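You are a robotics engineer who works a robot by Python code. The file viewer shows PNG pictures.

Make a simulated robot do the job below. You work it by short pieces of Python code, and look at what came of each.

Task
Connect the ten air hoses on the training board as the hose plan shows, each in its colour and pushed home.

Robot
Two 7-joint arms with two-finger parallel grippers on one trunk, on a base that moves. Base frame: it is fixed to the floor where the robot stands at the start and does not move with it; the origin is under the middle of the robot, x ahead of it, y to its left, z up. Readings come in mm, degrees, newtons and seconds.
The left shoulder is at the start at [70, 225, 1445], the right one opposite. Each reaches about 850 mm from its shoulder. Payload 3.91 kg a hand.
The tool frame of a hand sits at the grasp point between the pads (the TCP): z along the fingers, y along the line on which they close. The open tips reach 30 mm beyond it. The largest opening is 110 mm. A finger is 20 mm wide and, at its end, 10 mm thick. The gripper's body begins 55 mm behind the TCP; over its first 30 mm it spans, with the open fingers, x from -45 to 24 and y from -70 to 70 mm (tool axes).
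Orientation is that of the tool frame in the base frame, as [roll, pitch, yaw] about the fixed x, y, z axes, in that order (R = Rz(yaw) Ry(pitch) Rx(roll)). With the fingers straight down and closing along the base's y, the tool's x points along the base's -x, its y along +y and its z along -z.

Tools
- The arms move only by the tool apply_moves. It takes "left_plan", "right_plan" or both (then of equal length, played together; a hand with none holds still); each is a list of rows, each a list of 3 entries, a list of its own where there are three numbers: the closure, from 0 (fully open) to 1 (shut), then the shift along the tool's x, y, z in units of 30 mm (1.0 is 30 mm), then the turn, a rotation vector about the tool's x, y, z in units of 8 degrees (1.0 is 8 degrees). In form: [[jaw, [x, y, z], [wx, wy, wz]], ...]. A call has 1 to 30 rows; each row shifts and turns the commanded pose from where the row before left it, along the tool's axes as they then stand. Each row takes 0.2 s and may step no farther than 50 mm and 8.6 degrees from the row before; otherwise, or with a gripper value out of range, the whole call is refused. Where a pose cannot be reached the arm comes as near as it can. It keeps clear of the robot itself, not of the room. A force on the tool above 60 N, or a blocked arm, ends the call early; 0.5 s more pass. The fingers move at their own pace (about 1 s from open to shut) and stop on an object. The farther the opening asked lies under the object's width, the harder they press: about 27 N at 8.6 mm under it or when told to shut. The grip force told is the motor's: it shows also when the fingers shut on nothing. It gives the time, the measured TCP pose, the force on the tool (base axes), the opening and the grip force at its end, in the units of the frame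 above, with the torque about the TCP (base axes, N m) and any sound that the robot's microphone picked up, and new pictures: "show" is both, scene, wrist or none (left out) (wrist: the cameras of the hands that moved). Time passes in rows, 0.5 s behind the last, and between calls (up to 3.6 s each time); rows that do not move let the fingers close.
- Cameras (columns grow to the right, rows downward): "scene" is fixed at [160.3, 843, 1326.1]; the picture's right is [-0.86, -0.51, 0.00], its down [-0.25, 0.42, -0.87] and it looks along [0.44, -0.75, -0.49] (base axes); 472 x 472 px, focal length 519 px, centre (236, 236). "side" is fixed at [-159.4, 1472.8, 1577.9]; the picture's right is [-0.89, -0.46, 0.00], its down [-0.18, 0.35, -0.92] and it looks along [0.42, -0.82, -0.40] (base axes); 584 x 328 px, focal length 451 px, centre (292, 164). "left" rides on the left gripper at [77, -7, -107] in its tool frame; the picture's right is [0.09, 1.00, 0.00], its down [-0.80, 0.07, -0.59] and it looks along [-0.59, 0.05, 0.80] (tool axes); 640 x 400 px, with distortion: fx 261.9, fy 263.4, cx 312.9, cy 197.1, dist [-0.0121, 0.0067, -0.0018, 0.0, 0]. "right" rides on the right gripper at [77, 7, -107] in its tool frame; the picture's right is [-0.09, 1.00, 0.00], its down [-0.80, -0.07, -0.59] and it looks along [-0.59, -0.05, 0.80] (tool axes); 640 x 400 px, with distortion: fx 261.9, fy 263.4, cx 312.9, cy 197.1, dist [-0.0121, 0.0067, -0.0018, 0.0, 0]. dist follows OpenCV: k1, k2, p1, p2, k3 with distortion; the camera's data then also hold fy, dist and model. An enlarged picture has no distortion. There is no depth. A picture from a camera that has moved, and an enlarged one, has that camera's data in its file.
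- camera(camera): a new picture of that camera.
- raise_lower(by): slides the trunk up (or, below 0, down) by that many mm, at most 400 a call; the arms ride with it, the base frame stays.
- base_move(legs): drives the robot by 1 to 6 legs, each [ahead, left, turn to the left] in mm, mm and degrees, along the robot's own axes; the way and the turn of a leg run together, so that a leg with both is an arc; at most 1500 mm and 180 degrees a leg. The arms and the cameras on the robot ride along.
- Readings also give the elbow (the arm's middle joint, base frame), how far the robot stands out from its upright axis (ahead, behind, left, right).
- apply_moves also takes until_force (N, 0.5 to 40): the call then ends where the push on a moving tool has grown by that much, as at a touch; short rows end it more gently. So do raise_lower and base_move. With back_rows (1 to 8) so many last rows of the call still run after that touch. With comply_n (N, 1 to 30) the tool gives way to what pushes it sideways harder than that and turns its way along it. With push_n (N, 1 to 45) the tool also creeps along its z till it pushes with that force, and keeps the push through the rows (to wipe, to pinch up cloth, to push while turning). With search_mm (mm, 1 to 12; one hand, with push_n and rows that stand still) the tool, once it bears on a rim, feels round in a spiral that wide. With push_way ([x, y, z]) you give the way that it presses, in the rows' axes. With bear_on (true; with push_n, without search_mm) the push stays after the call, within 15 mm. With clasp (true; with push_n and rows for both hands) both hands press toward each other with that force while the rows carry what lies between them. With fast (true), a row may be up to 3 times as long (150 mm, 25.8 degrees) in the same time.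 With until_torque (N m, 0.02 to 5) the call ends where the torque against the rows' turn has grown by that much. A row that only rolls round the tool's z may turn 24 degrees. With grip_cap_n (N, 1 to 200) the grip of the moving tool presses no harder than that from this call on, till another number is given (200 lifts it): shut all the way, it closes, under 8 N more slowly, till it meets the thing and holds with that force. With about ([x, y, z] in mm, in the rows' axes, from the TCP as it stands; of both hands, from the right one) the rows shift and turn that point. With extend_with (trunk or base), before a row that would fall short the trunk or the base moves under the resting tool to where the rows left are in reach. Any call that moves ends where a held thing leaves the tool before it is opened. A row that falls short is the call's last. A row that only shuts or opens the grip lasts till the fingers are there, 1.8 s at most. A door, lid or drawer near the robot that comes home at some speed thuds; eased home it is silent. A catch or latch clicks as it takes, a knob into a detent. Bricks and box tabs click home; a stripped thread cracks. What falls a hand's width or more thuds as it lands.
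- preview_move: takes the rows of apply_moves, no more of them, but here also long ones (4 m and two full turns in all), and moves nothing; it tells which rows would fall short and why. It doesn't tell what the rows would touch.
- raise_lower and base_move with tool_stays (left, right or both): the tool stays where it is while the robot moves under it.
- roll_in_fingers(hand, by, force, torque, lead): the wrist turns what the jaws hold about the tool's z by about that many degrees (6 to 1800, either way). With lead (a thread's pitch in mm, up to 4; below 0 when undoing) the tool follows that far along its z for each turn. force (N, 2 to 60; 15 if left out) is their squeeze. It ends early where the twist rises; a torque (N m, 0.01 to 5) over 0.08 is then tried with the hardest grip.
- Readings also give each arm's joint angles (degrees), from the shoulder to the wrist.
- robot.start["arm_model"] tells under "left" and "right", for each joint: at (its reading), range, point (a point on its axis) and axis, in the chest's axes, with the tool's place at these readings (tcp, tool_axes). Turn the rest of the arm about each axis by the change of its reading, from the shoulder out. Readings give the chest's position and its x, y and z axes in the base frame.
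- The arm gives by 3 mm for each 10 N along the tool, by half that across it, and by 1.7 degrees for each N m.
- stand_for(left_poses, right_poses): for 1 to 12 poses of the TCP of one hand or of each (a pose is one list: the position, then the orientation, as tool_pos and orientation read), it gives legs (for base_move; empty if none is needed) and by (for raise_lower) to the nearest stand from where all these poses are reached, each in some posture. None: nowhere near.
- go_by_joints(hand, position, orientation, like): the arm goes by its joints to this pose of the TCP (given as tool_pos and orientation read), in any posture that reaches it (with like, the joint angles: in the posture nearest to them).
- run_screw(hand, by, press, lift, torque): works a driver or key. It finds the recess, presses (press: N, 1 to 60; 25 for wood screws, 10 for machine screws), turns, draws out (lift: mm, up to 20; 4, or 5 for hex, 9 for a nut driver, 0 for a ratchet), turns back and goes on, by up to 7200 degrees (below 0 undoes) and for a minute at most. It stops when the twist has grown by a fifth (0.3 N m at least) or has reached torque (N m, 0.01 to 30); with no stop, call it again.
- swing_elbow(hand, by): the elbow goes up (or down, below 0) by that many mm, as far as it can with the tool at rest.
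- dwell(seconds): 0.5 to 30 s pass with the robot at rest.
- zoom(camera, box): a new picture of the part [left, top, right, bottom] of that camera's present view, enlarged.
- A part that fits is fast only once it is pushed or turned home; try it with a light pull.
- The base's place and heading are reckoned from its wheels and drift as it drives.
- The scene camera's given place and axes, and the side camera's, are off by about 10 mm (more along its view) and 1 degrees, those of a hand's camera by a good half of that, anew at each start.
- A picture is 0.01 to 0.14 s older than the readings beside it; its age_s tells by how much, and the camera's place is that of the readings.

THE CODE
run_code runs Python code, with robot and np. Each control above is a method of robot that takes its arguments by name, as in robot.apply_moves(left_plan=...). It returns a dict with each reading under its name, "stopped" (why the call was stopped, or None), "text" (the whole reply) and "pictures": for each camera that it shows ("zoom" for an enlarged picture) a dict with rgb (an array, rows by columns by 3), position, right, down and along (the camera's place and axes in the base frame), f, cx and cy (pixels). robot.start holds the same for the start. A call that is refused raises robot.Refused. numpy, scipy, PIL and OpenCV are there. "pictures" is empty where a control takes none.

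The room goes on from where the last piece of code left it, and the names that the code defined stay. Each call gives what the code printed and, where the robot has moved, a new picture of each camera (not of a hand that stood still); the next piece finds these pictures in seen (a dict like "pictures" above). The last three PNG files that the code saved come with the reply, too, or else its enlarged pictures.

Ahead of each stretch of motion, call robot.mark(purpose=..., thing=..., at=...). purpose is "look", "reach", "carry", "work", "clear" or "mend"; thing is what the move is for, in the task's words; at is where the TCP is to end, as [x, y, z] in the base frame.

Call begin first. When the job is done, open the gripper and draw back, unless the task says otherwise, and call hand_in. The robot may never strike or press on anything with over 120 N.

Request:
begin()

```text
The code runs in /workdir/runs/start0.
t: 0.0
left_tool_pos: [606.1, 98.3, 1091.4]
left_orientation: [-180.0, -0.2, 180.0]
left_force: [-0.7, -0.6, -0.4]
left_ft_torque: [0.0, -0.02, 0.01]
left_gripper_width: 110.2
left_gripper_force: 0.2
left_joint angles: [35.8, -9.2, -5.1, 67.2, -18.0, -104.3, 27.0]
left_elbow: [259.6, 173.4, 1216.3]
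right_tool_pos: [275.7, -135.6, 1059.8]
right_orientation: [179.9, -0.1, 180.0]
right_force: [-0.3, 0.9, -0.2]
right_ft_torque: [0.0, -0.01, 0.02]
right_gripper_width: 110.0
right_gripper_force: 0.0
right_joint angles: [-29.2, 6.6, -17.0, 134.9, -10.2, -105.2, 27.9]
right_elbow: [-59.4, -255.2, 1173.6]
trunk travel left (down, up): [-940.0, 0.0]
robot x, y, heading: [-1.3, -1.5, -0.1]
stands out: [656.0, 265.0, 288.0, 317.0]
chest position: [3.9, -1.1, 1444.1]
chest axes: [[1.0, 0.0, -0.003], [0.0, 1.0, 0.0003], [0.003, -0.0003, 1.0]]
at 0 s; pictures: scene, right, left, side
```

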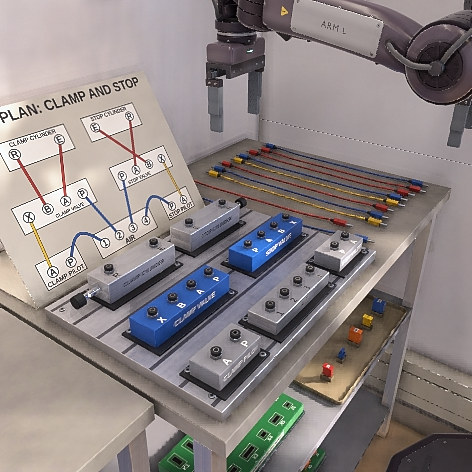

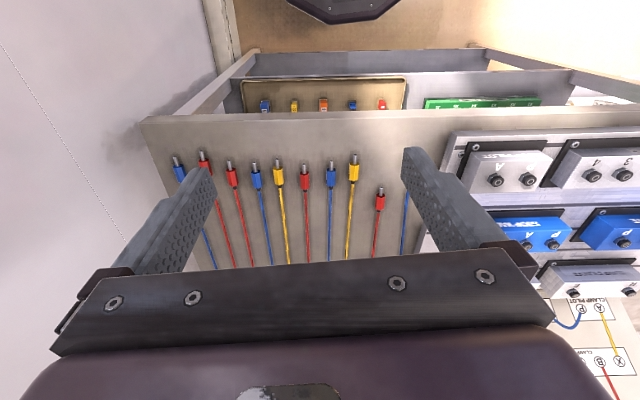

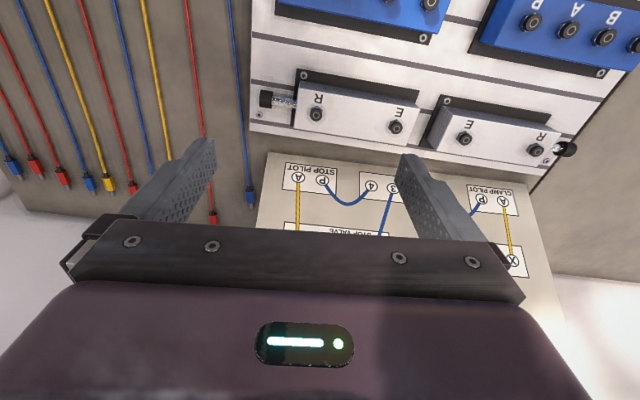

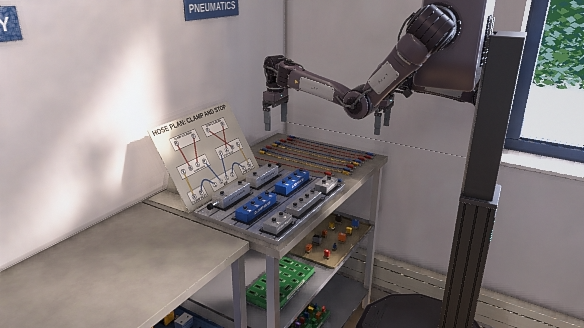

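```python
import numpy as np, cv2, json
from PIL import Image
print(robot.start.keys())
print(robot.start['arm_model'])
for k,p in robot.start['pictures'].items():
    print(k,{a:(b if a!='rgb' else b.shape) for a,b in p.items()})
z1=robot.zoom(camera='scene',box=[0,60,220,310])
z2=robot.zoom(camera='scene',box=[40,180,380,440])
z3=robot.zoom(camera='scene',box=[180,110,450,270])
print(z1['text'])
print({a:(b if a!='rgb' else b.shape) for a,b in z1['pictures']['zoom'].items()})
```

```text
dict_keys(['stopped', 'text', 't', 'left_tool_pos', 'left_orientation', 'left_force', 'left_ft_torque', 'left_gripper_width', 'left_gripper_force', 'left_joint angles', 'left_elbow', 'right_tool_pos', 'right_orientation', 'right_force', 'right_ft_torque', 'right_gripper_width', 'right_gripper_force', 'right_joint angles', 'right_elbow', 'trunk travel left (down, up)', 'robot x, y, heading', 'stands out', 'chest position', 'chest axes', 'pictures', 'arm_model'])
{'left': {'at': [35.81, -9.16, -5.13, 67.16, -18.03, -104.32, 27.04], 'range': [[-66.0, 170.0], [-23.0, 147.0], [-147.0, 147.0], [2.0, 144.0], [-84.0, 84.0], [-115.0, 115.0], [-172.0, 172.0]], 'point': [[65.7, 155.5, 0.3], [65.7, 225.5, 0.3], [117.9, 211.1, -71.6], [255.6, 175.9, -227.4], [533.8, 132.9, -178.4], [598.4, 99.8, -159.5], [598.7, 99.8, -214.5]], 'axis': [[0.0, -1.0, 0.0003], [0.8092, 0.0002, 0.5875], [-0.58, 0.1594, 0.7989], [-0.1655, -0.9833, 0.076], [-0.225, 0.1127, 0.9678], [-0.4546, -0.8907, -0.002], [-0.0049, 0.0003, 1.0]], 'slides': [False, False, False, False, False, False, False], 'tcp': [599.4, 99.8, -349.5], 'tool_axes': [[-1.0, -0.0001, -0.0049], [0.0, 1.0, -0.0003], [0.0049, -0.0003, -1.0]]}, 'right': {'at': [-29.22, 6.64, -16.97, 134.87, -10.21, -105.2, 27.86], 'range': [[-66.0, 170.0], [-23.0, 147.0],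 [-147.0, 147.0], [2.0, 144.0], [-84.0, 84.0], [-115.0, 115.0], [-172.0, 172.0]], 'point': [[65.7, -154.5, 0.4], [65.7, -224.5, 0.5], [22.3, -234.9, -77.7], [-62.6, -253.5, -269.9], [204.7, -169.2, -214.4], [268.6, -135.4, -194.4], [268.8, -135.4, -249.4]], 'axis': [[0.0, -1.0, 0.0003], [-0.8742, 0.0002, 0.4855], [-0.4823, -0.1159, -0.8683], [0.3089, -0.95, -0.0448], [0.2366, 0.1224, -0.9639], [0.4673, -0.8841, 0.0025], [0.0049, -0.0002, -1.0]], 'slides': [False, False, False, False, False, False, False], 'tcp': [269.5, -135.4, -384.4], 'tool_axes': [[-1.0, 0.0, -0.0049], [0.0, 1.0, -0.0002], [0.0049, -0.0002, -1.0]]}}
scene {'position': array([ 160.3,  843. , 1326.1]), 'right': array([-0.8622, -0.5066,  0.    ]), 'down': array([-0.2469,  0.4203, -0.8731]), 'along': array([ 0.4423, -0.7528, -0.4875]), 'f': 519.3, 'cx': 236.0, 'cy': 236.0, 'age_s': 0.031, 'rgb': (472, 472, 3)}
right {'position': array([ 198.3, -128.6, 1166. ]), 'right': array([8.760e-02, 9.961e-01, 9.000e-04]), 'down': array([ 0.8021, -0.071 ,  0.5929]), 'along': array([ 0.5907, -0.0512, -0.8053]), 'f': 261.9, 'cx': 312.9, 'cy': 197.1, 'fy': 263.4, 'dist': array([-0.0121,  0.0067, -0.0018,  0.    ,  0.    ]), 'model': 'radial', 'age_s': 0.03, 'rgb': (400, 640, 3)}
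left {'position': array([ 528.8,   92.9, 1197.4]), 'right': array([-8.790e-02,  9.961e-01,  4.000e-04]), 'down': array([0.8016, 0.0706, 0.5936]), 'along': array([ 0.5913,  0.0525, -0.8047]), 'f': 261.9, 'cx': 312.9, 'cy': 197.1, 'fy': 263.4, 'dist': array([-0.0121,  0.0067, -0.0018,  0.    ,  0.    ]), 'model': 'radial', 'age_s': 0.028, 'rgb': (400, 640, 3)}
side {'position': array([-159.4, 1472.8, 1577.9]), 'right': array([-0.8894, -0.4572,  0.    ]), 'down': array([-0.1813,  0.3526, -0.918 ]), 'along': array([ 0.4197, -0.8165, -0.3965]), 'f': 450.6, 'cx': 292.0, 'cy': 164.0, 'age_s': 0.025, 'rgb': (328, 584, 3)}
1.89 times; it has an f, cx and cy of its own
{'position': array([ 160.3,  843. , 1326.1]), 'right': array([-0.8622, -0.5066,  0.    ]), 'down': array([-0.2469,  0.4203, -0.8731]), 'along': array([ 0.4423, -0.7528, -0.4875]), 'f': 980.4, 'cx': 445.6, 'cy': 332.3, 'age_s': 0.031, 'rgb': (472, 472, 3)}
at 0 s; pictures: 002_zoom.png, 003_zoom.png, 004_zoom.png
```

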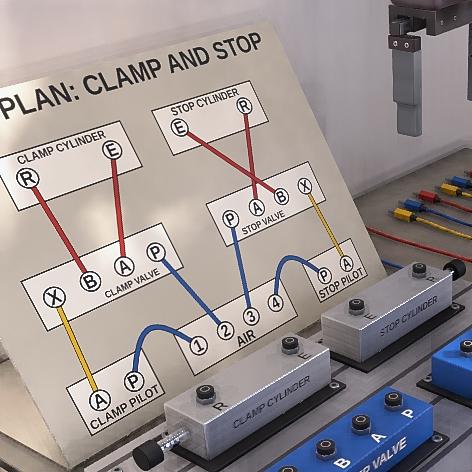

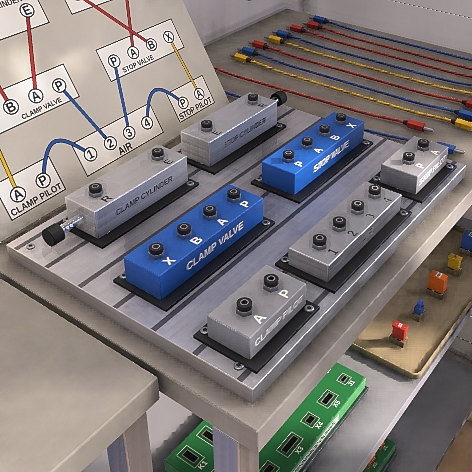

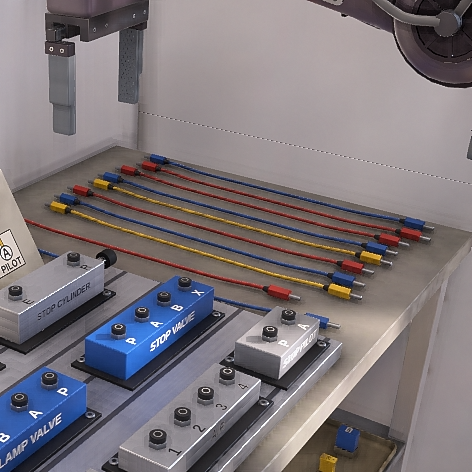

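```python
z1=robot.zoom(camera='right',box=[160,130,300,220])
z2=robot.zoom(camera='right',box=[290,130,430,220])
z3=robot.zoom(camera='left',box=[270,60,430,160])
print(z1['text'])
print({a:(b if a!='rgb' else b.shape) for a,b in z1['pictures']['zoom'].items()})
```

```text
4.42 times; it has an f, cx and cy of its own
{'position': array([ 198.3, -128.6, 1166. ]), 'right': array([8.760e-02, 9.961e-01, 9.000e-04]), 'down': array([ 0.8021, -0.071 ,  0.5929]), 'along': array([ 0.5907, -0.0512, -0.8053]), 'f': 1158.2, 'cx': 687.7, 'cy': 294.9, 'age_s': 0.03, 'rgb': (397, 640, 3)}
at 0 s; pictures: 005_zoom.png, 006_zoom.png, 007_zoom.png
```

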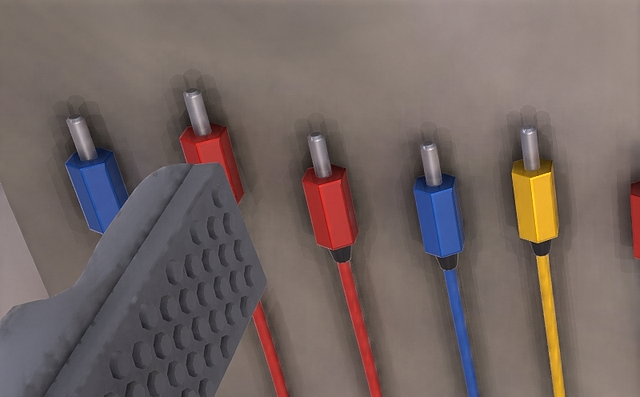

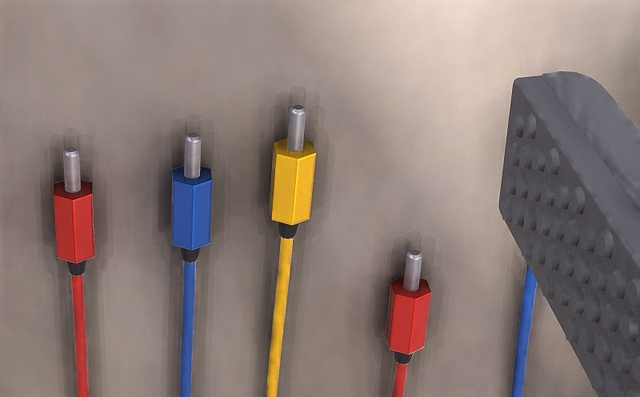

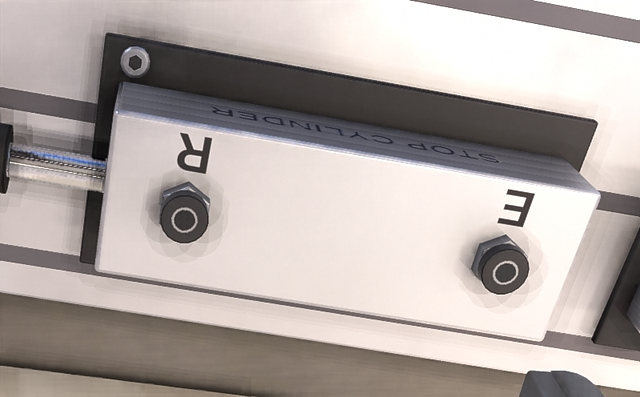

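```python
z1=robot.zoom(camera='left',box=[0,130,140,220])
z2=robot.zoom(camera='scene',box=[320,180,400,260])
z3=robot.zoom(camera='scene',box=[190,310,270,390])
```

```text
at 0 s; pictures: 008_zoom.png, 009_zoom.png, 010_zoom.png
```

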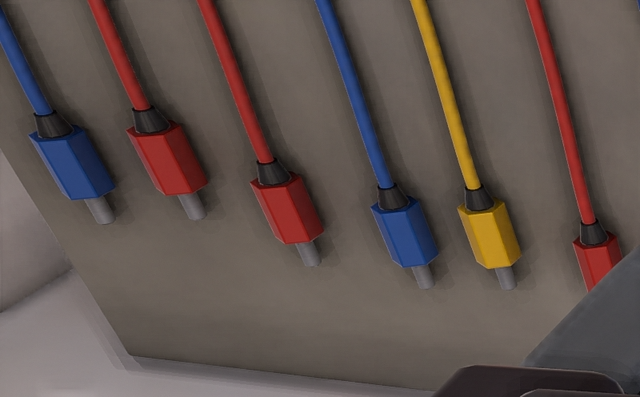

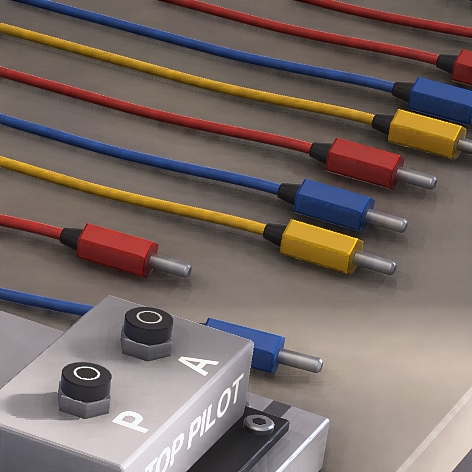

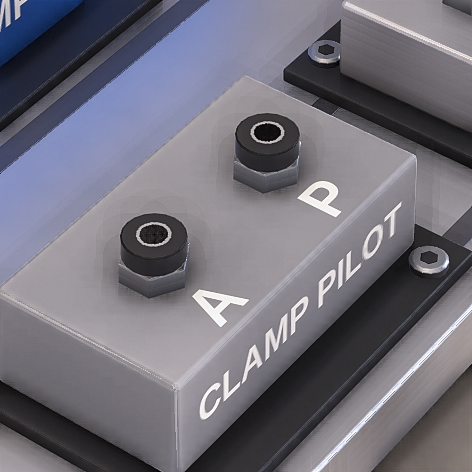

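```python
import os, pickle
from scipy.spatial.transform import Rotation as Rot
from scipy.optimize import least_squares
np.set_printoptions(precision=2,suppress=True,linewidth=160)
def camR(c): 
    M=np.array([c['right'],c['down'],c['along']],float)
    U,S,Vt=np.linalg.svd(M); return U@Vt     # rows = cam axes in base
def ray(c,u,v):
    fx=c['f']; fy=c.get('fy',fx)
    if 'dist' in c:
        K=np.array([[fx,0,c['cx']],[0,fy,c['cy']],[0,0,1.]])
        x,y=cv2.undistortPoints(np.array([[[u,v]]],float),K,np.array(c['dist'],float))[0,0]
    else: x,y=(u-c['cx'])/fx,(v-c['cy'])/fy
    d=camR(c).T@np.array([x,y,1.]); return np.array(c['position'],float),d/np.linalg.norm(d)
def proj(c,P):
    P=np.atleast_2d(np.array(P,float)); Q=(P-c['position'])@camR(c).T
    x=Q[:,0]/Q[:,2]; y=Q[:,1]/Q[:,2]
    if 'dist' in c:
        k1,k2,p1,p2,k3=c['dist']; r2=x*x+y*y; s=1+k1*r2+k2*r2*r2+k3*r2**3
        x,y=x*s+2*p1*x*y+p2*(r2+2*x*x), y*s+p1*(r2+2*y*y)+2*p2*x*y
    return np.c_[c['f']*x+c['cx'],c.get('fy',c['f'])*y+c['cy']].squeeze()
def tri(rays):
    A=np.zeros((3,3));b=np.zeros(3)
    for o,d in rays:
        M=np.eye(3)-np.outer(d,d);A+=M;b+=M@o
    P=np.linalg.solve(A,b)
    return P,[round(float(np.linalg.norm(np.cross(P-o,d))),1) for o,d in rays]
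def onz(c,u,v,z):
    o,d=ray(c,u,v); return o+d*(z-o[2])/d[2]
S0=robot.start['pictures']
sc,lc,rc,sd=S0['scene'],S0['left'],S0['right'],S0['side']
print('stopcyl R',tri([ray(sc,222,201),ray(lc,316,115)]))
print('stopcyl E',tri([ray(sc,188,221),ray(lc,396,128)]))
print('clampcyl E',tri([ray(sc,153,241),ray(lc,465,140)]))
print('clampcyl R',tri([ray(sc,109,267),ray(lc,537,151)]))
print('stop pilot A',tri([ray(sc,345,234),ray(rc,498,181)]))
print('stop pilot P',tri([ray(sc,334.5,243.5),ray(rc,529,179)]))
print('air4',tri([ray(sc,309,273),ray(rc,595,177)]))
print('yellow near',tri([ray(sc,374.5,222),ray(rc,354,172)]))
print('red near',tri([ray(sc,340,222),ray(rc,380,202)]))
print('blue far',tri([ray(sc,271,146),ray(lc,15,166)]))
z1=robot.zoom(camera='right',box=[430,120,640,320])
z2=robot.zoom(camera='left',box=[380,0,640,170])
z3=robot.zoom(camera='side',box=[170,110,400,260])
```

```text
stopcyl R (array([625.36, 104.63, 913.83]), [1.0, 1.0])
stopcyl E (array([634.92, 197.85, 910.66]), [0.7, 0.7])
clampcyl E (array([642.81, 283.66, 910.36]), [1.3, 1.3])
clampcyl R (array([649.66, 378.24, 910.11]), [1.9, 1.9])
stop pilot A (array([391.72,  82.17, 897.87]), [0.5, 0.5])
stop pilot P (array([394.67, 120.85, 896.58]), [1.8, 1.8])
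air4 (array([402.83, 209.49, 887.82]), [0.5, 0.5])
yellow near (array([389.56, -87.31, 847.85]), [3.2, 3.2])
red near (array([446.13, -47.94, 849.77]), [1.9, 1.9])
blue far (array([ 743.49, -314.58,  873.16]), [7.5, 7.5])
at 0 s; pictures: 011_zoom.png, 012_zoom.png, 013_zoom.png
```

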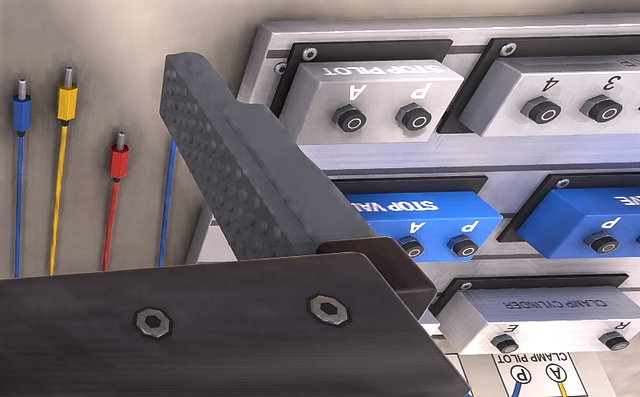

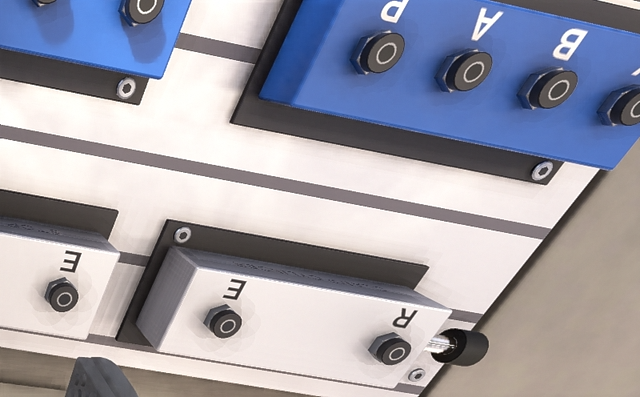

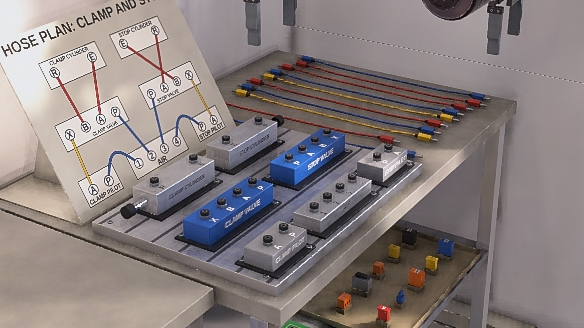

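```python
def zoom_at(cam,u,v,k=6):
    W,H={'scene':(472,472),'side':(584,328),'left':(640,400),'right':(640,400)}[cam]
    w,h=W/k,H/k
    l=min(max(u-w/2,0),W-w); t=min(max(v-h/2,0),H-h)
    return robot.zoom(camera=cam,box=[float(l),float(t),float(l+w),float(t+h)])['pictures']['zoom']
def save(name,img): Image.fromarray(np.ascontiguousarray(img).astype(np.uint8)).save(name)
def crop(c,P=None,uv=None,r=40,s=1):
    if uv is None: uv=proj(c,P)
    M=np.array([[s,0,-(uv[0]-r)*s],[0,s,-(uv[1]-r)*s]],float)
    return cv2.warpAffine(c['rgb'],M,(2*r*s,2*r*s),flags=cv2.INTER_CUBIC)
def montage(ims,n):
    h,w=ims[0].shape[:2]; rows=(len(ims)+n-1)//n
    M=np.zeros((rows*h,n*w,3),np.uint8)
    for i,im in enumerate(ims): M[i//n*h:i//n*h+h,i%n*w:i%n*w+w]=im
    return M
scpx={'CC_R':(109,267),'CC_E':(153,241),'SC_E':(188,221),'SC_R':(222,201),
'CV_X':(152,311),'CV_B':(172,297),'CV_A':(191,283),'CV_P':(209,271),
'SV_P':(248,243),'SV_A':(262,234),'SV_B':(274,225),'SV_X':(286,217),
'CP_A':(215,351),'CP_P':(235,333),'A1':(270,305),'A2':(284,293),'A3':(297,283),'A4':(309,273),'SP_P':(334.5,243.5),'SP_A':(345,234)}
Z={}
ims=[]
for n,(u,v) in scpx.items():
    z=zoom_at('scene',u,v); Z['scene',n]=z
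    o,d=ray(sc,u,v); im=crop(z,o+d*900,r=45,s=2).copy(); cv2.putText(im,n,(2,14),0,0.5,(0,255,0),1); ims.append(im)
save('m.png',montage(ims,5))
```

```text
at 0 s; pictures: m.png
```

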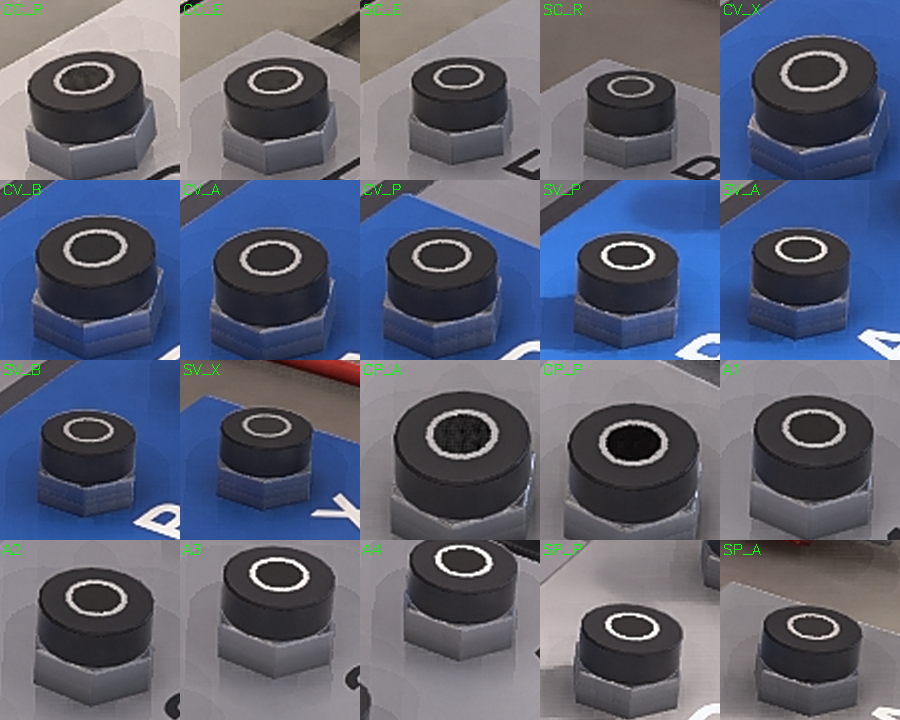

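```python
def find_ring(c,uv,rad,rmin=3,rmax=40):
    g=cv2.cvtColor(c['rgb'],cv2.COLOR_RGB2GRAY).astype(np.float32)
    g=cv2.GaussianBlur(g,(0,0),0.6)
    best=None
    x0,y0=int(max(uv[0]-rad-rmax,0)),int(max(uv[1]-rad-rmax,0))
    sub=g[y0:int(uv[1]+rad+rmax),x0:int(uv[0]+rad+rmax)]
    if sub.size==0: return None
    cands=[]
    for th in range(50,200,8):
        m=(sub>th).astype(np.uint8)
        cs,h=cv2.findContours(m,cv2.RETR_CCOMP,cv2.CHAIN_APPROX_NONE)
        if h is None: continue
        for i,cn in enumerate(cs):
            if h[0][i][3]<0 or len(cn)<12: continue
            par=cs[h[0][i][3]]
            if len(par)<12: continue
            e=cv2.fitEllipse(cn); e2=cv2.fitEllipse(par)
            if not(rmin<max(e[1])/2<rmax): continue
            if max(e2[1])>1.7*max(e[1]): continue
            a=cv2.contourArea(par); ae=np.pi*e2[1][0]*e2[1][1]/4
            if abs(a/ae-1)>0.08: continue
            if np.hypot(e[0][0]-e2[0][0],e[0][1]-e2[0][1])>1.5: continue
            p=(np.array(e[0])+np.array(e2[0]))/2+[x0,y0]
            if np.linalg.norm(p-uv)>rad: continue
            cands.append((p,(max(e[1])+max(e2[1]))/4))
    if not cands: return None
    ps=np.array([p for p,_ in cands]); i=np.argmin(np.linalg.norm(ps-uv,axis=1))
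    k=np.linalg.norm(ps-ps[i],axis=1)<2
    return ps[k].mean(0),np.mean([r for _,r in cands if True]),int(k.sum())
obs=[]  # (camname, camdict, pointname, uv)
for n,(u,v) in scpx.items():
    z=Z['scene',n]; o,d=ray(sc,u,v); r=find_ring(z,proj(z,o+d*900),45)
    print(n,r)
    if r: obs.append(('scene',z,n,r[0]))
# first guess of port positions
zg={'CC':910,'SC':912,'CV':900,'SV':900,'CP':896,'SP':897,'A1':890,'A2':890,'A3':890,'A4':890}
P0={n:onz(c,*uv,zg[n[:2]]) for _,c,n,uv in obs}
for cam,c in (('left',lc),('right',rc),('side',sd)):
    H,W=c['rgb'].shape[:2]
    for n,P in P0.items():
        uv=proj(c,P)
        if not(0<uv[0]<W and 0<uv[1]<H): continue
        z=zoom_at(cam,*uv); Z[cam,n]=z
        r=find_ring(z,proj(z,P),60 if cam!='side' else 22,rmin=2)
        print(cam,n,proj(z,P),r)
        if r: obs.append((cam,z,n,r[0]))
```

```text
CC_R (array([232.77, 229.85]), np.float64(13.911466201146444), 12)
CC_E (array([238.44, 230.87]), np.float64(12.487500429153442), 12)
SC_E (array([240.13, 229.1 ]), np.float64(11.543875741958619), 10)
SC_R (array([236.23, 234.14]), np.float64(10.599137442452568), 7)
CV_X (array([237.62, 226.37]), np.float64(15.228375162397112), 14)
CV_B (array([238.33, 224.82]), np.float64(14.520379988352458), 15)
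CV_A (array([236.04, 229.77]), np.float64(13.898695725661058), 13)
CV_P (array([231.54, 228.59]), np.float64(13.374171293698824), 13)
SV_P (array([234.68, 228.66]), np.float64(12.161128580570221), 16)
SV_A (array([231.3 , 225.39]), np.float64(11.795198168073382), 14)
SV_B (array([235.04, 225.8 ]), np.float64(11.377114825778538), 9)
SV_X (array([234.07, 223.52]), np.float64(11.039213248661586), 7)
CP_A (array([241.81, 227.85]), np.float64(16.420608552296958), 15)
CP_P (array([237.43, 232.24]), np.float64(15.716517162322997), 15)
A1 (array([237.63, 224.9 ]), np.float64(14.405726534979683), 14)
A2 (array([238.98, 219.81]), np.float64(13.90652871131897), 14)
A3 (array([240.4 , 208.05]), np.float64(13.464526597191306), 17)
A4 (array([242.51, 201.15]), np.float64(12.990903109312057), 16)
SP_P (array([236.82, 234.03]), np.float64(12.242331445217133), 16)
SP_A (array([237.35, 234.03]), np.float64(11.804678757985434), 12)
left CC_R [320.21 198.05] (array([352.01, 171.48]), np.float64(19.867018699645996), 14)
left CC_E [319.17 197.73] (array([350.61, 178.55]), np.float64(19.101449966430664), 12)
left SC_E [319.3  198.33] (array([333.45, 192.99]), np.float64(18.402750675494854), 13)
left SC_R [319.77 198.5 ] (array([345.7 , 203.76]), np.float64(17.718718138608065), 11)
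left CV_X [584.52 201.8 ] None
left CV_B [380.26 198.52] None
left CV_A [321.13 197.83] None
left CV_P [320.14 165.01] None
left SV_P [319.99  18.98] None
right CC_R [559.63 197.98] (array([588.67, 162.89]), np.float64(14.43930959701538), 5)
right CC_E [322.58 198.89] (array([350.85, 173.31]), np.float64(13.525322596232096), 3)
right SC_E [321.11 198.77] None
right SC_R [319.8  198.02] None
right CV_P [497.47 199.03] None
right SV_P [321.17 198.46] (array([374.13, 184.55]), np.float64(16.214865170992336), 13)
right SV_A [320.37 198.02] (array([372.57, 188.76]), np.float64(15.747607707977295), 6)
right SV_B [319.55 197.91] None
right SV_X [319.4 197.5] None
right A3 [489.42 198.97] None
right A4 [322.01 198.2 ] None
right SP_P [319.99 197.81] (array([343.5 , 194.51]), np.float64(19.788705008370535), 14)
right SP_A [319.42 197.92] (array([341.48, 200.58]), np.float64(19.065904108683267), 15)
side CC_R [292.   164.15] None
side CC_E [292.04 164.  ] None
side SC_E [292.   164.06] None
side SC_R [291.86 164.08] None
side CV_X [292.01 163.98] None
side CV_B [291.92 164.03] None
side CV_A [291.89 163.89] None
side CV_P [292.06 164.09] None
side SV_P [292.17 164.09] (array([309.67, 160.76]), np.float64(5.309106111526489), 3)
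side SV_A [292.07 163.99] (array([307.86, 161.43]), np.float64(5.102156162261963), 1)
side SV_B [291.92 164.07] (array([305.98, 162.38]), np.float64(4.92929220199585), 1)
side SV_X [292.01 163.93] None
side CP_A [292.03 163.92] None
side CP_P [292.05 163.9 ] None
side A1 [291.91 163.88] None
side A2 [292.01 163.99] (array([310.75, 156.43]), np.float64(5.9326274792353315), 6)
side A3 [291.93 163.94] (array([308.67, 157.37]), np.float64(5.688336213429769), 3)
side A4 [291.97 164.12] None
side SP_P [292.14 164.05] (array([305.26, 159.69]), np.float64(5.223753611246745), 3)
side SP_A [292.02 164.15] None
at 0 s; pictures: 073_zoom.png, 074_zoom.png, 075_zoom.png
```

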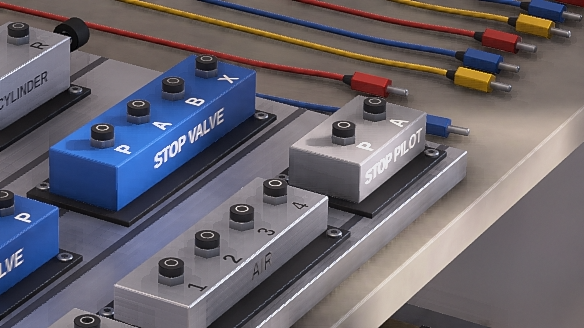

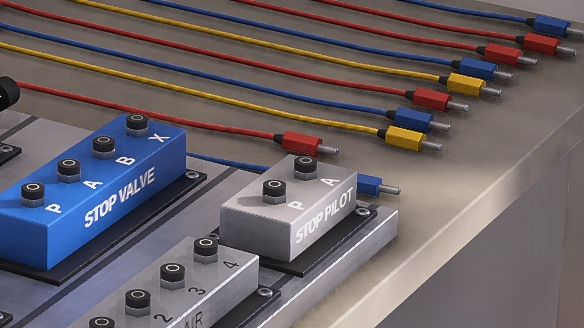

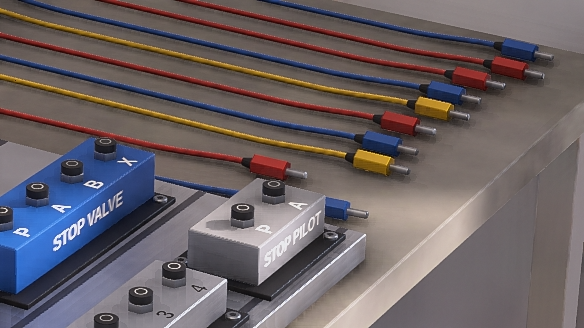

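```python
def ring_match(c,P,rad=60,R=3.85):
    uv=proj(c,P); J=np.c_[proj(c,P+[1,0,0])-uv,proj(c,P+[0,1,0])-uv]
    Ji=np.linalg.inv(J); h=int(np.ceil(np.linalg.norm(J,2)*7.2))+1
    ss=4; t=(np.arange((2*h+1)*ss)+0.5)/ss-h-0.5
    X,Y=np.meshgrid(t,t); rr=np.hypot(Ji[0,0]*X+Ji[0,1]*Y,Ji[1,0]*X+Ji[1,1]*Y)
    T=cv2.resize((np.abs(rr-R)<0.45).astype(np.float32),(2*h+1,2*h+1),interpolation=cv2.INTER_AREA)
    M=(cv2.resize((rr<6.6).astype(np.float32),(2*h+1,2*h+1),interpolation=cv2.INTER_AREA)>0.9).astype(np.float32)
    T=cv2.GaussianBlur(T,(0,0),0.6)
    g=cv2.cvtColor(c['rgb'],cv2.COLOR_RGB2GRAY).astype(np.float32)
    n=M.sum(); T0=(T-(T*M).sum()/n)*M; T0/=np.linalg.norm(T0)
    num=cv2.filter2D(g,-1,T0); s1=cv2.filter2D(g,-1,M); s2=cv2.filter2D(g*g,-1,M)
    sco=num/np.sqrt(np.maximum(s2-s1*s1/n,0)+n*9)
    yy,xx=np.mgrid[:g.shape[0],:g.shape[1]]
    s=np.where(np.hypot(xx-uv[0],yy-uv[1])<rad,sco,-1); s[:2]=-1;s[-2:]=-1;s[:,:2]=-1;s[:,-2:]=-1
    y,x=np.unravel_index(np.argmax(s),s.shape)
    if s[y,x]<=0: return uv,0
    dx=0.5*(sco[y,x-1]-sco[y,x+1])/(sco[y,x-1]-2*sco[y,x]+sco[y,x+1]); dy=0.5*(sco[y-1,x]-sco[y+1,x])/(sco[y-1,x]-2*sco[y,x]+sco[y+1,x])
    return np.array([x+dx,y+dy]),float(s[y,x])
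obs=[];ims=[]
for (cam,n),z in Z.items():
    uv,s=ring_match(z,P0[n],rad={'scene':10,'side':26}.get(cam,90))
    if cam!='scene':
        im=crop(z,uv=uv,r=40,s=1).copy(); cv2.circle(im,(40,40),1,(0,255,0),-1); cv2.putText(im,cam[0]+n+' %.1f'%s,(1,10),0,0.35,(0,255,0),1); ims.append(im)
    print(cam,n,uv,round(s,2),end=' | ')
    if s>0.6: obs.append((cam,z,n,uv))
save('m.png',montage(ims,10))
```

```text
scene CC_R [231.8  230.69] 0.36 | scene CC_E [239.6  231.18] 0.36 | scene SC_E [239.2  229.68] 0.36 | scene SC_R [235.4  234.61] 0.35 | scene CV_X [235.82 227.07] 0.38 | scene CV_B [236.41 225.31] 0.38 | scene CV_A [234.32 230.09] 0.39 | scene CV_P [230.15 228.86] 0.4 | scene SV_P [233.73 228.82] 0.45 | scene SV_A [230.32 225.55] 0.42 | scene SV_B [234.2  225.95] 0.4 | scene SV_X [233.39 223.77] 0.42 | scene CP_A [239.79 228.65] 0.37 | scene CP_P [235.39 232.65] 0.38 | scene A1 [235.93 225.18] 0.39 | scene A2 [237.34 220.07] 0.41 | scene A3 [238.99 208.25] 0.42 | scene A4 [241.05 201.25] 0.44 | scene SP_P [235.29 234.15] 0.41 | scene SP_A [235.93 234.14] 0.4 | left CC_R [349.14 172.02] 0.36 | left CC_E [350.87 175.7 ] 0.35 | left SC_E [333.52 189.33] 0.33 | left SC_R [345.8  199.52] 0.32 | left CV_X [619.82 181.38] 0.18 | left CV_B [444.76 161.56] 0.42 | left CV_A [382.79 166.05] 0.41 | left CV_P [380.71 139.05] 0.4 | left SV_P [379.63   1.24] 0.48 | right CC_R [587.06 162.18] 0.25 | right CC_E [351.58 274.36] 0.26 | right SC_E [410.76 198.36] 0.18 | right SC_R [289.26 172.86] 0.14 | right CV_P [552.46 172.39] 0.34 | right SV_P [372.55 183.93] 0.39 | right SV_A [370.97 188.22] 0.41 | right SV_B [366.94 203.14] 0.33 | right SV_X [338.07 145.64] 0.32 | right A3 [556.46 176.42] 0.4 | right A4 [386.13 181.17] 0.41 | right SP_P [341.22 194.3 ] 0.37 | right SP_A [339.05 200.21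] 0.36 | side CC_R [299.7  140.79] 0.33 | side CC_E [296.52 139.85] 0.41 | side SC_E [289.81 188.96] 0.29 | side SC_R [288.38 188.59] 0.33 | side CV_X [276.39 186.48] 0.34 | side CV_B [275.97 185.46] 0.37 | side CV_A [316.76 157.68] 0.4 | side CV_P [315.57 175.95] 0.41 | side SV_P [309.44 160.88] 0.42 | side SV_A [307.49 161.69] 0.38 | side SV_B [305.45 162.59] 0.31 | side SV_X [288.52 188.16] 0.24 | side CP_A [278.39 184.81] 0.52 | side CP_P [277.92 184.24] 0.54 | side A1 [276.56 183.  ] 0.57 | side A2 [276.08 182.99] 0.59 | side A3 [275.33 182.8 ] 0.54 | side A4 [274.7  182.76] 0.51 | side SP_P [305.27 159.62] 0.35 | side SP_A [277.55 164.15] 0.35 |
at 0 s; pictures: m.png
```

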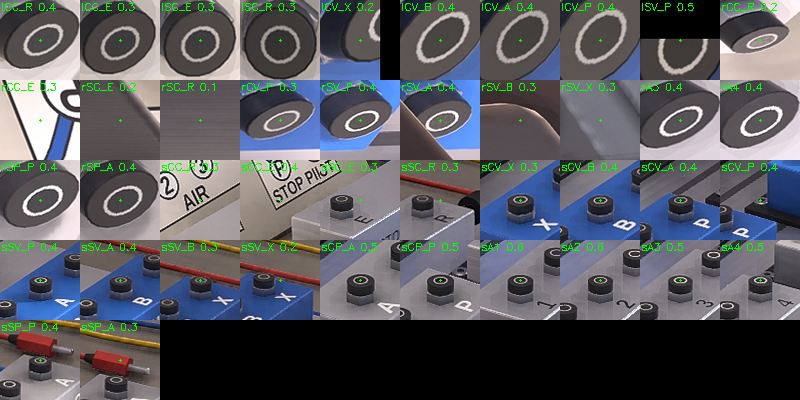

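```python
def ringR(c,P,rad=60): return ring_match(c,P,rad,R=3.42)
obs=[];ims=[]
off={'scene':(0,0),'side':(17,-4),'left':(40,-20),'right':(45,-15)}
for (cam,n),z in Z.items():
    o,d=ray(z,*(proj(z,P0[n])+off[cam])); Pg=o+d*np.linalg.norm(P0[n]-o)
    uv,s=ringR(z,Pg,rad={'scene':10,'side':14}.get(cam,50))
    if cam!='scene':
        im=crop(z,uv=uv,r=40,s=1).copy(); cv2.circle(im,(40,40),1,(0,255,0),-1); cv2.putText(im,cam[0]+n+' %.1f'%s,(1,10),0,0.35,(0,255,0),1); ims.append(im)
    print(cam,n,uv,round(s,2),end=' | ')
    if s>0.6: obs.append((cam,z,n,uv))
save('m.png',montage(ims,10))
a=robot.zoom(camera='scene',box=[170,0,330,160])['pictures']['zoom']; save('a.png',a['rgb']); Z['gripscene']=a
b=robot.zoom(camera='side',box=[230,40,420,147])['pictures']['zoom']; save('b.png',b['rgb']); Z['gripside']=b
```

```text
scene CC_R [232.88 230.03] 0.82 | scene CC_E [238.48 231.02] 0.81 | scene SC_E [240.15 229.22] 0.76 | scene SC_R [236.23 234.23] 0.76 | scene CV_X [237.79 226.45] 0.81 | scene CV_B [238.32 224.94] 0.86 | scene CV_A [236.02 229.88] 0.87 | scene CV_P [231.54 228.69] 0.82 | scene SV_P [234.71 228.75] 0.85 | scene SV_A [231.26 225.41] 0.79 | scene SV_B [235.04 225.89] 0.83 | scene SV_X [234.12 223.67] 0.79 | scene CP_A [241.82 227.94] 0.86 | scene CP_P [237.4  232.27] 0.81 | scene A1 [237.64 224.99] 0.87 | scene A2 [238.99 219.9 ] 0.88 | scene A3 [240.37 208.07] 0.89 | scene A4 [242.49 201.13] 0.85 | scene SP_P [236.78 234.1 ] 0.86 | scene SP_A [237.28 234.06] 0.84 | left CC_R [351.88 171.15] 0.81 | left CC_E [350.62 178.11] 0.8 | left SC_E [333.19 192.6 ] 0.72 | left SC_R [345.74 203.18] 0.72 | left CV_X [632.07 166.01] 0.2 | left CV_B [447.29 158.5 ] 0.86 | left CV_A [384.93 162.36] 0.85 | left CV_P [380.93 135.52] 0.85 | left SV_P [382.03   3.84] 0.61 | right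 CC_R [588.26 162.81] 0.57 | right CC_E [350.58 172.92] 0.53 | right SC_E [409.85 197.33] 0.16 | right SC_R [340.4  164.63] 0.14 | right CV_P [553.54 172.77] 0.74 | right SV_P [374.25 184.45] 0.76 | right SV_A [372.25 188.83] 0.76 | right SV_B [369.32 202.71] 0.34 | right SV_X [336.67 146.85] 0.31 | right A3 [556.93 177.02] 0.84 | right A4 [386.82 181.87] 0.85 | right SP_P [342.97 194.52] 0.81 | right SP_A [341.07 200.6 ] 0.8 | side CC_R [301.89 164.89] 0.28 | side CC_E [314.99 156.59] 0.39 | side SC_E [320.78 152.88] 0.26 | side SC_R [304.02 173.29] 0.18 | side CV_X [321.85 155.47] 0.64 | side CV_B [319.27 156.75] 0.66 | side CV_A [316.93 157.57] 0.63 | side CV_P [315.59 157.91] 0.42 | side SV_P [309.78 160.91] 0.8 | side SV_A [307.88 161.53] 0.6 | side SV_B [305.92 162.45] 0.59 | side SV_X [302.21 166.09] 0.21 | side CP_A [300.77 152.17] 0.32 | side CP_P [314.2  148.34] 0.37 | side A1 [312.75 155.27] 0.72 | side A2 [310.76 156.4 ] 0.66 | side A3 [308.72 157.27] 0.74 | side A4 [317.13 149.21] 0.28 | side SP_P [305.22 159.88] 0.75 | side SP_A [296.89 165.02] 0.32 |
at 0 s; pictures: m.png, a.png, b.png
```

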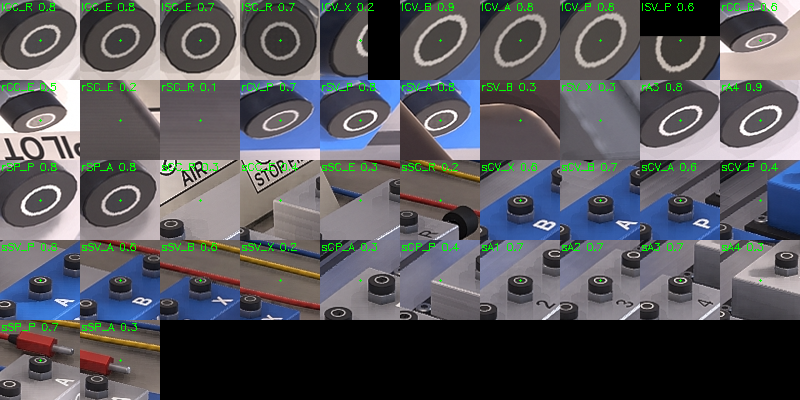

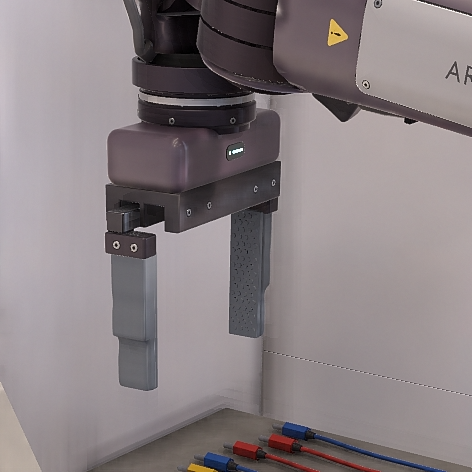

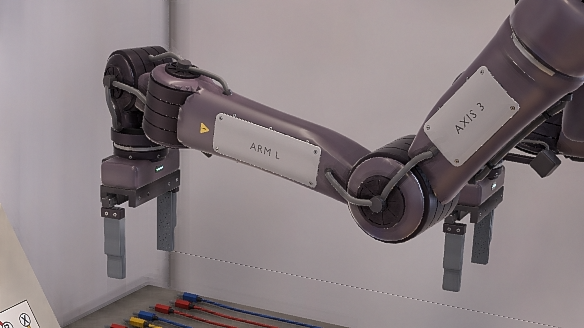

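```python
def pose(r,h):
    return np.array(r[h+'_tool_pos'],float),Rot.from_euler('xyz',r[h+'_orientation'],degrees=True).as_matrix()
ims=[]
for cam in('left','right'):
    p,R=pose(robot.start,cam)
    for sy in(-1,1):
        P=p+R@[0,sy*55,25]; z=zoom_at(cam,*proj(S0[cam],P)); Z[cam,'fing',sy]=z
        im=z['rgb'].copy()
        for q in([10,sy*55,30],[-10,sy*55,30],[10,sy*65,30],[-10,sy*55,10],[10,sy*55,10]):
            u,v=proj(z,p+R@q); cv2.circle(im,(int(u),int(v)),3,(0,255,0),1)
        ims.append(im)
save('m.png',montage(ims,2))
ims=[]
p,R=pose(robot.start,'left')
for sy in(-1,1):
    P=p+R@[0,sy*55,10]; z=zoom_at('scene',*proj(sc,P)); Z['scene','fing',sy]=z
    im=z['rgb'].copy()
    for q in([10,sy*55,30],[-10,sy*55,30],[10,sy*65,30],[-10,sy*65,30]):
        u,v=proj(z,p+R@q); cv2.circle(im,(int(u),int(v)),3,(0,255,0),1)
    ims.append(im)
save('a.png',montage(ims,2))
b=robot.zoom(camera='side',box=[350,70,447,125])['pictures']['zoom']; save('b.png',b['rgb'])
```

```text
at 0 s; pictures: m.png, a.png, b.png
```

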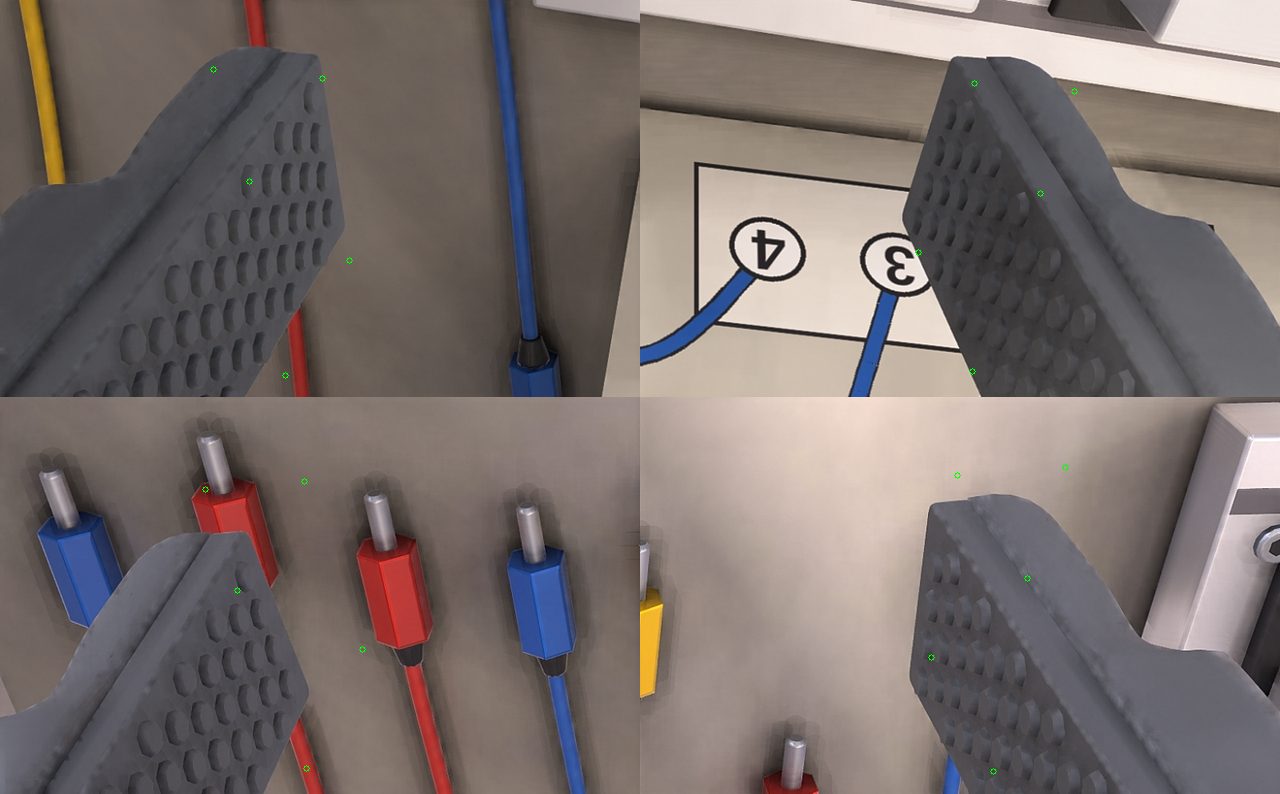

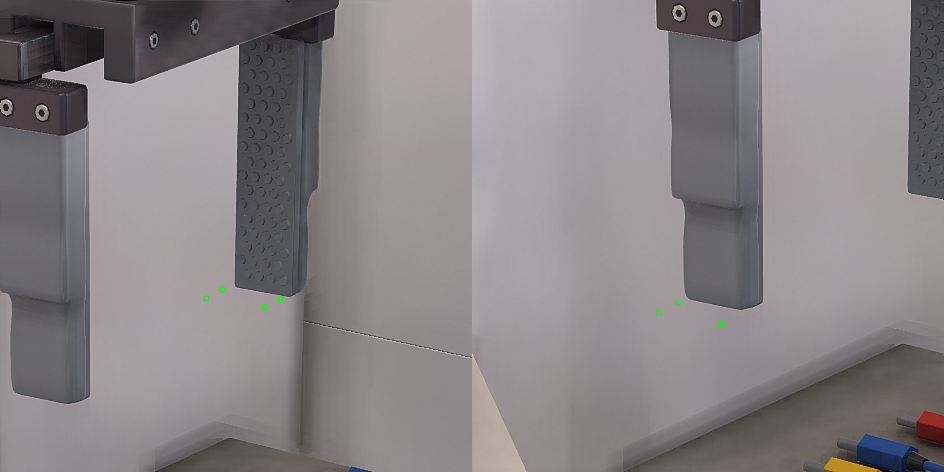

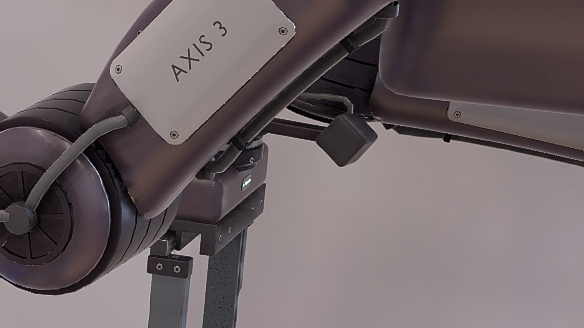

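```python
ims=[]
scr={'left':[(131,242),(212,246),(400,257),(473,262)],'right':[(113,303),(193,298),(397,283),(485,276)]}
for cam in scr:
    for i,(u,v) in enumerate(scr[cam]):
        z=zoom_at(cam,u,v); Z[cam,'scr',i]=z; ims.append(z['rgb'][118:278,240:400])
save('m.png',montage(ims,4))
z=zoom_at('scene',244,66); Z['scene','scr']=z; save('a.png',z['rgb'])
z=zoom_at('scene',255,160); Z['scene','far']=z
z2=zoom_at('scene',215,170); Z['scene','far2']=z2
save('b.png',montage([z2['rgb'],z['rgb']],2))
```

```text
at 0 s; pictures: m.png, a.png, b.png
```

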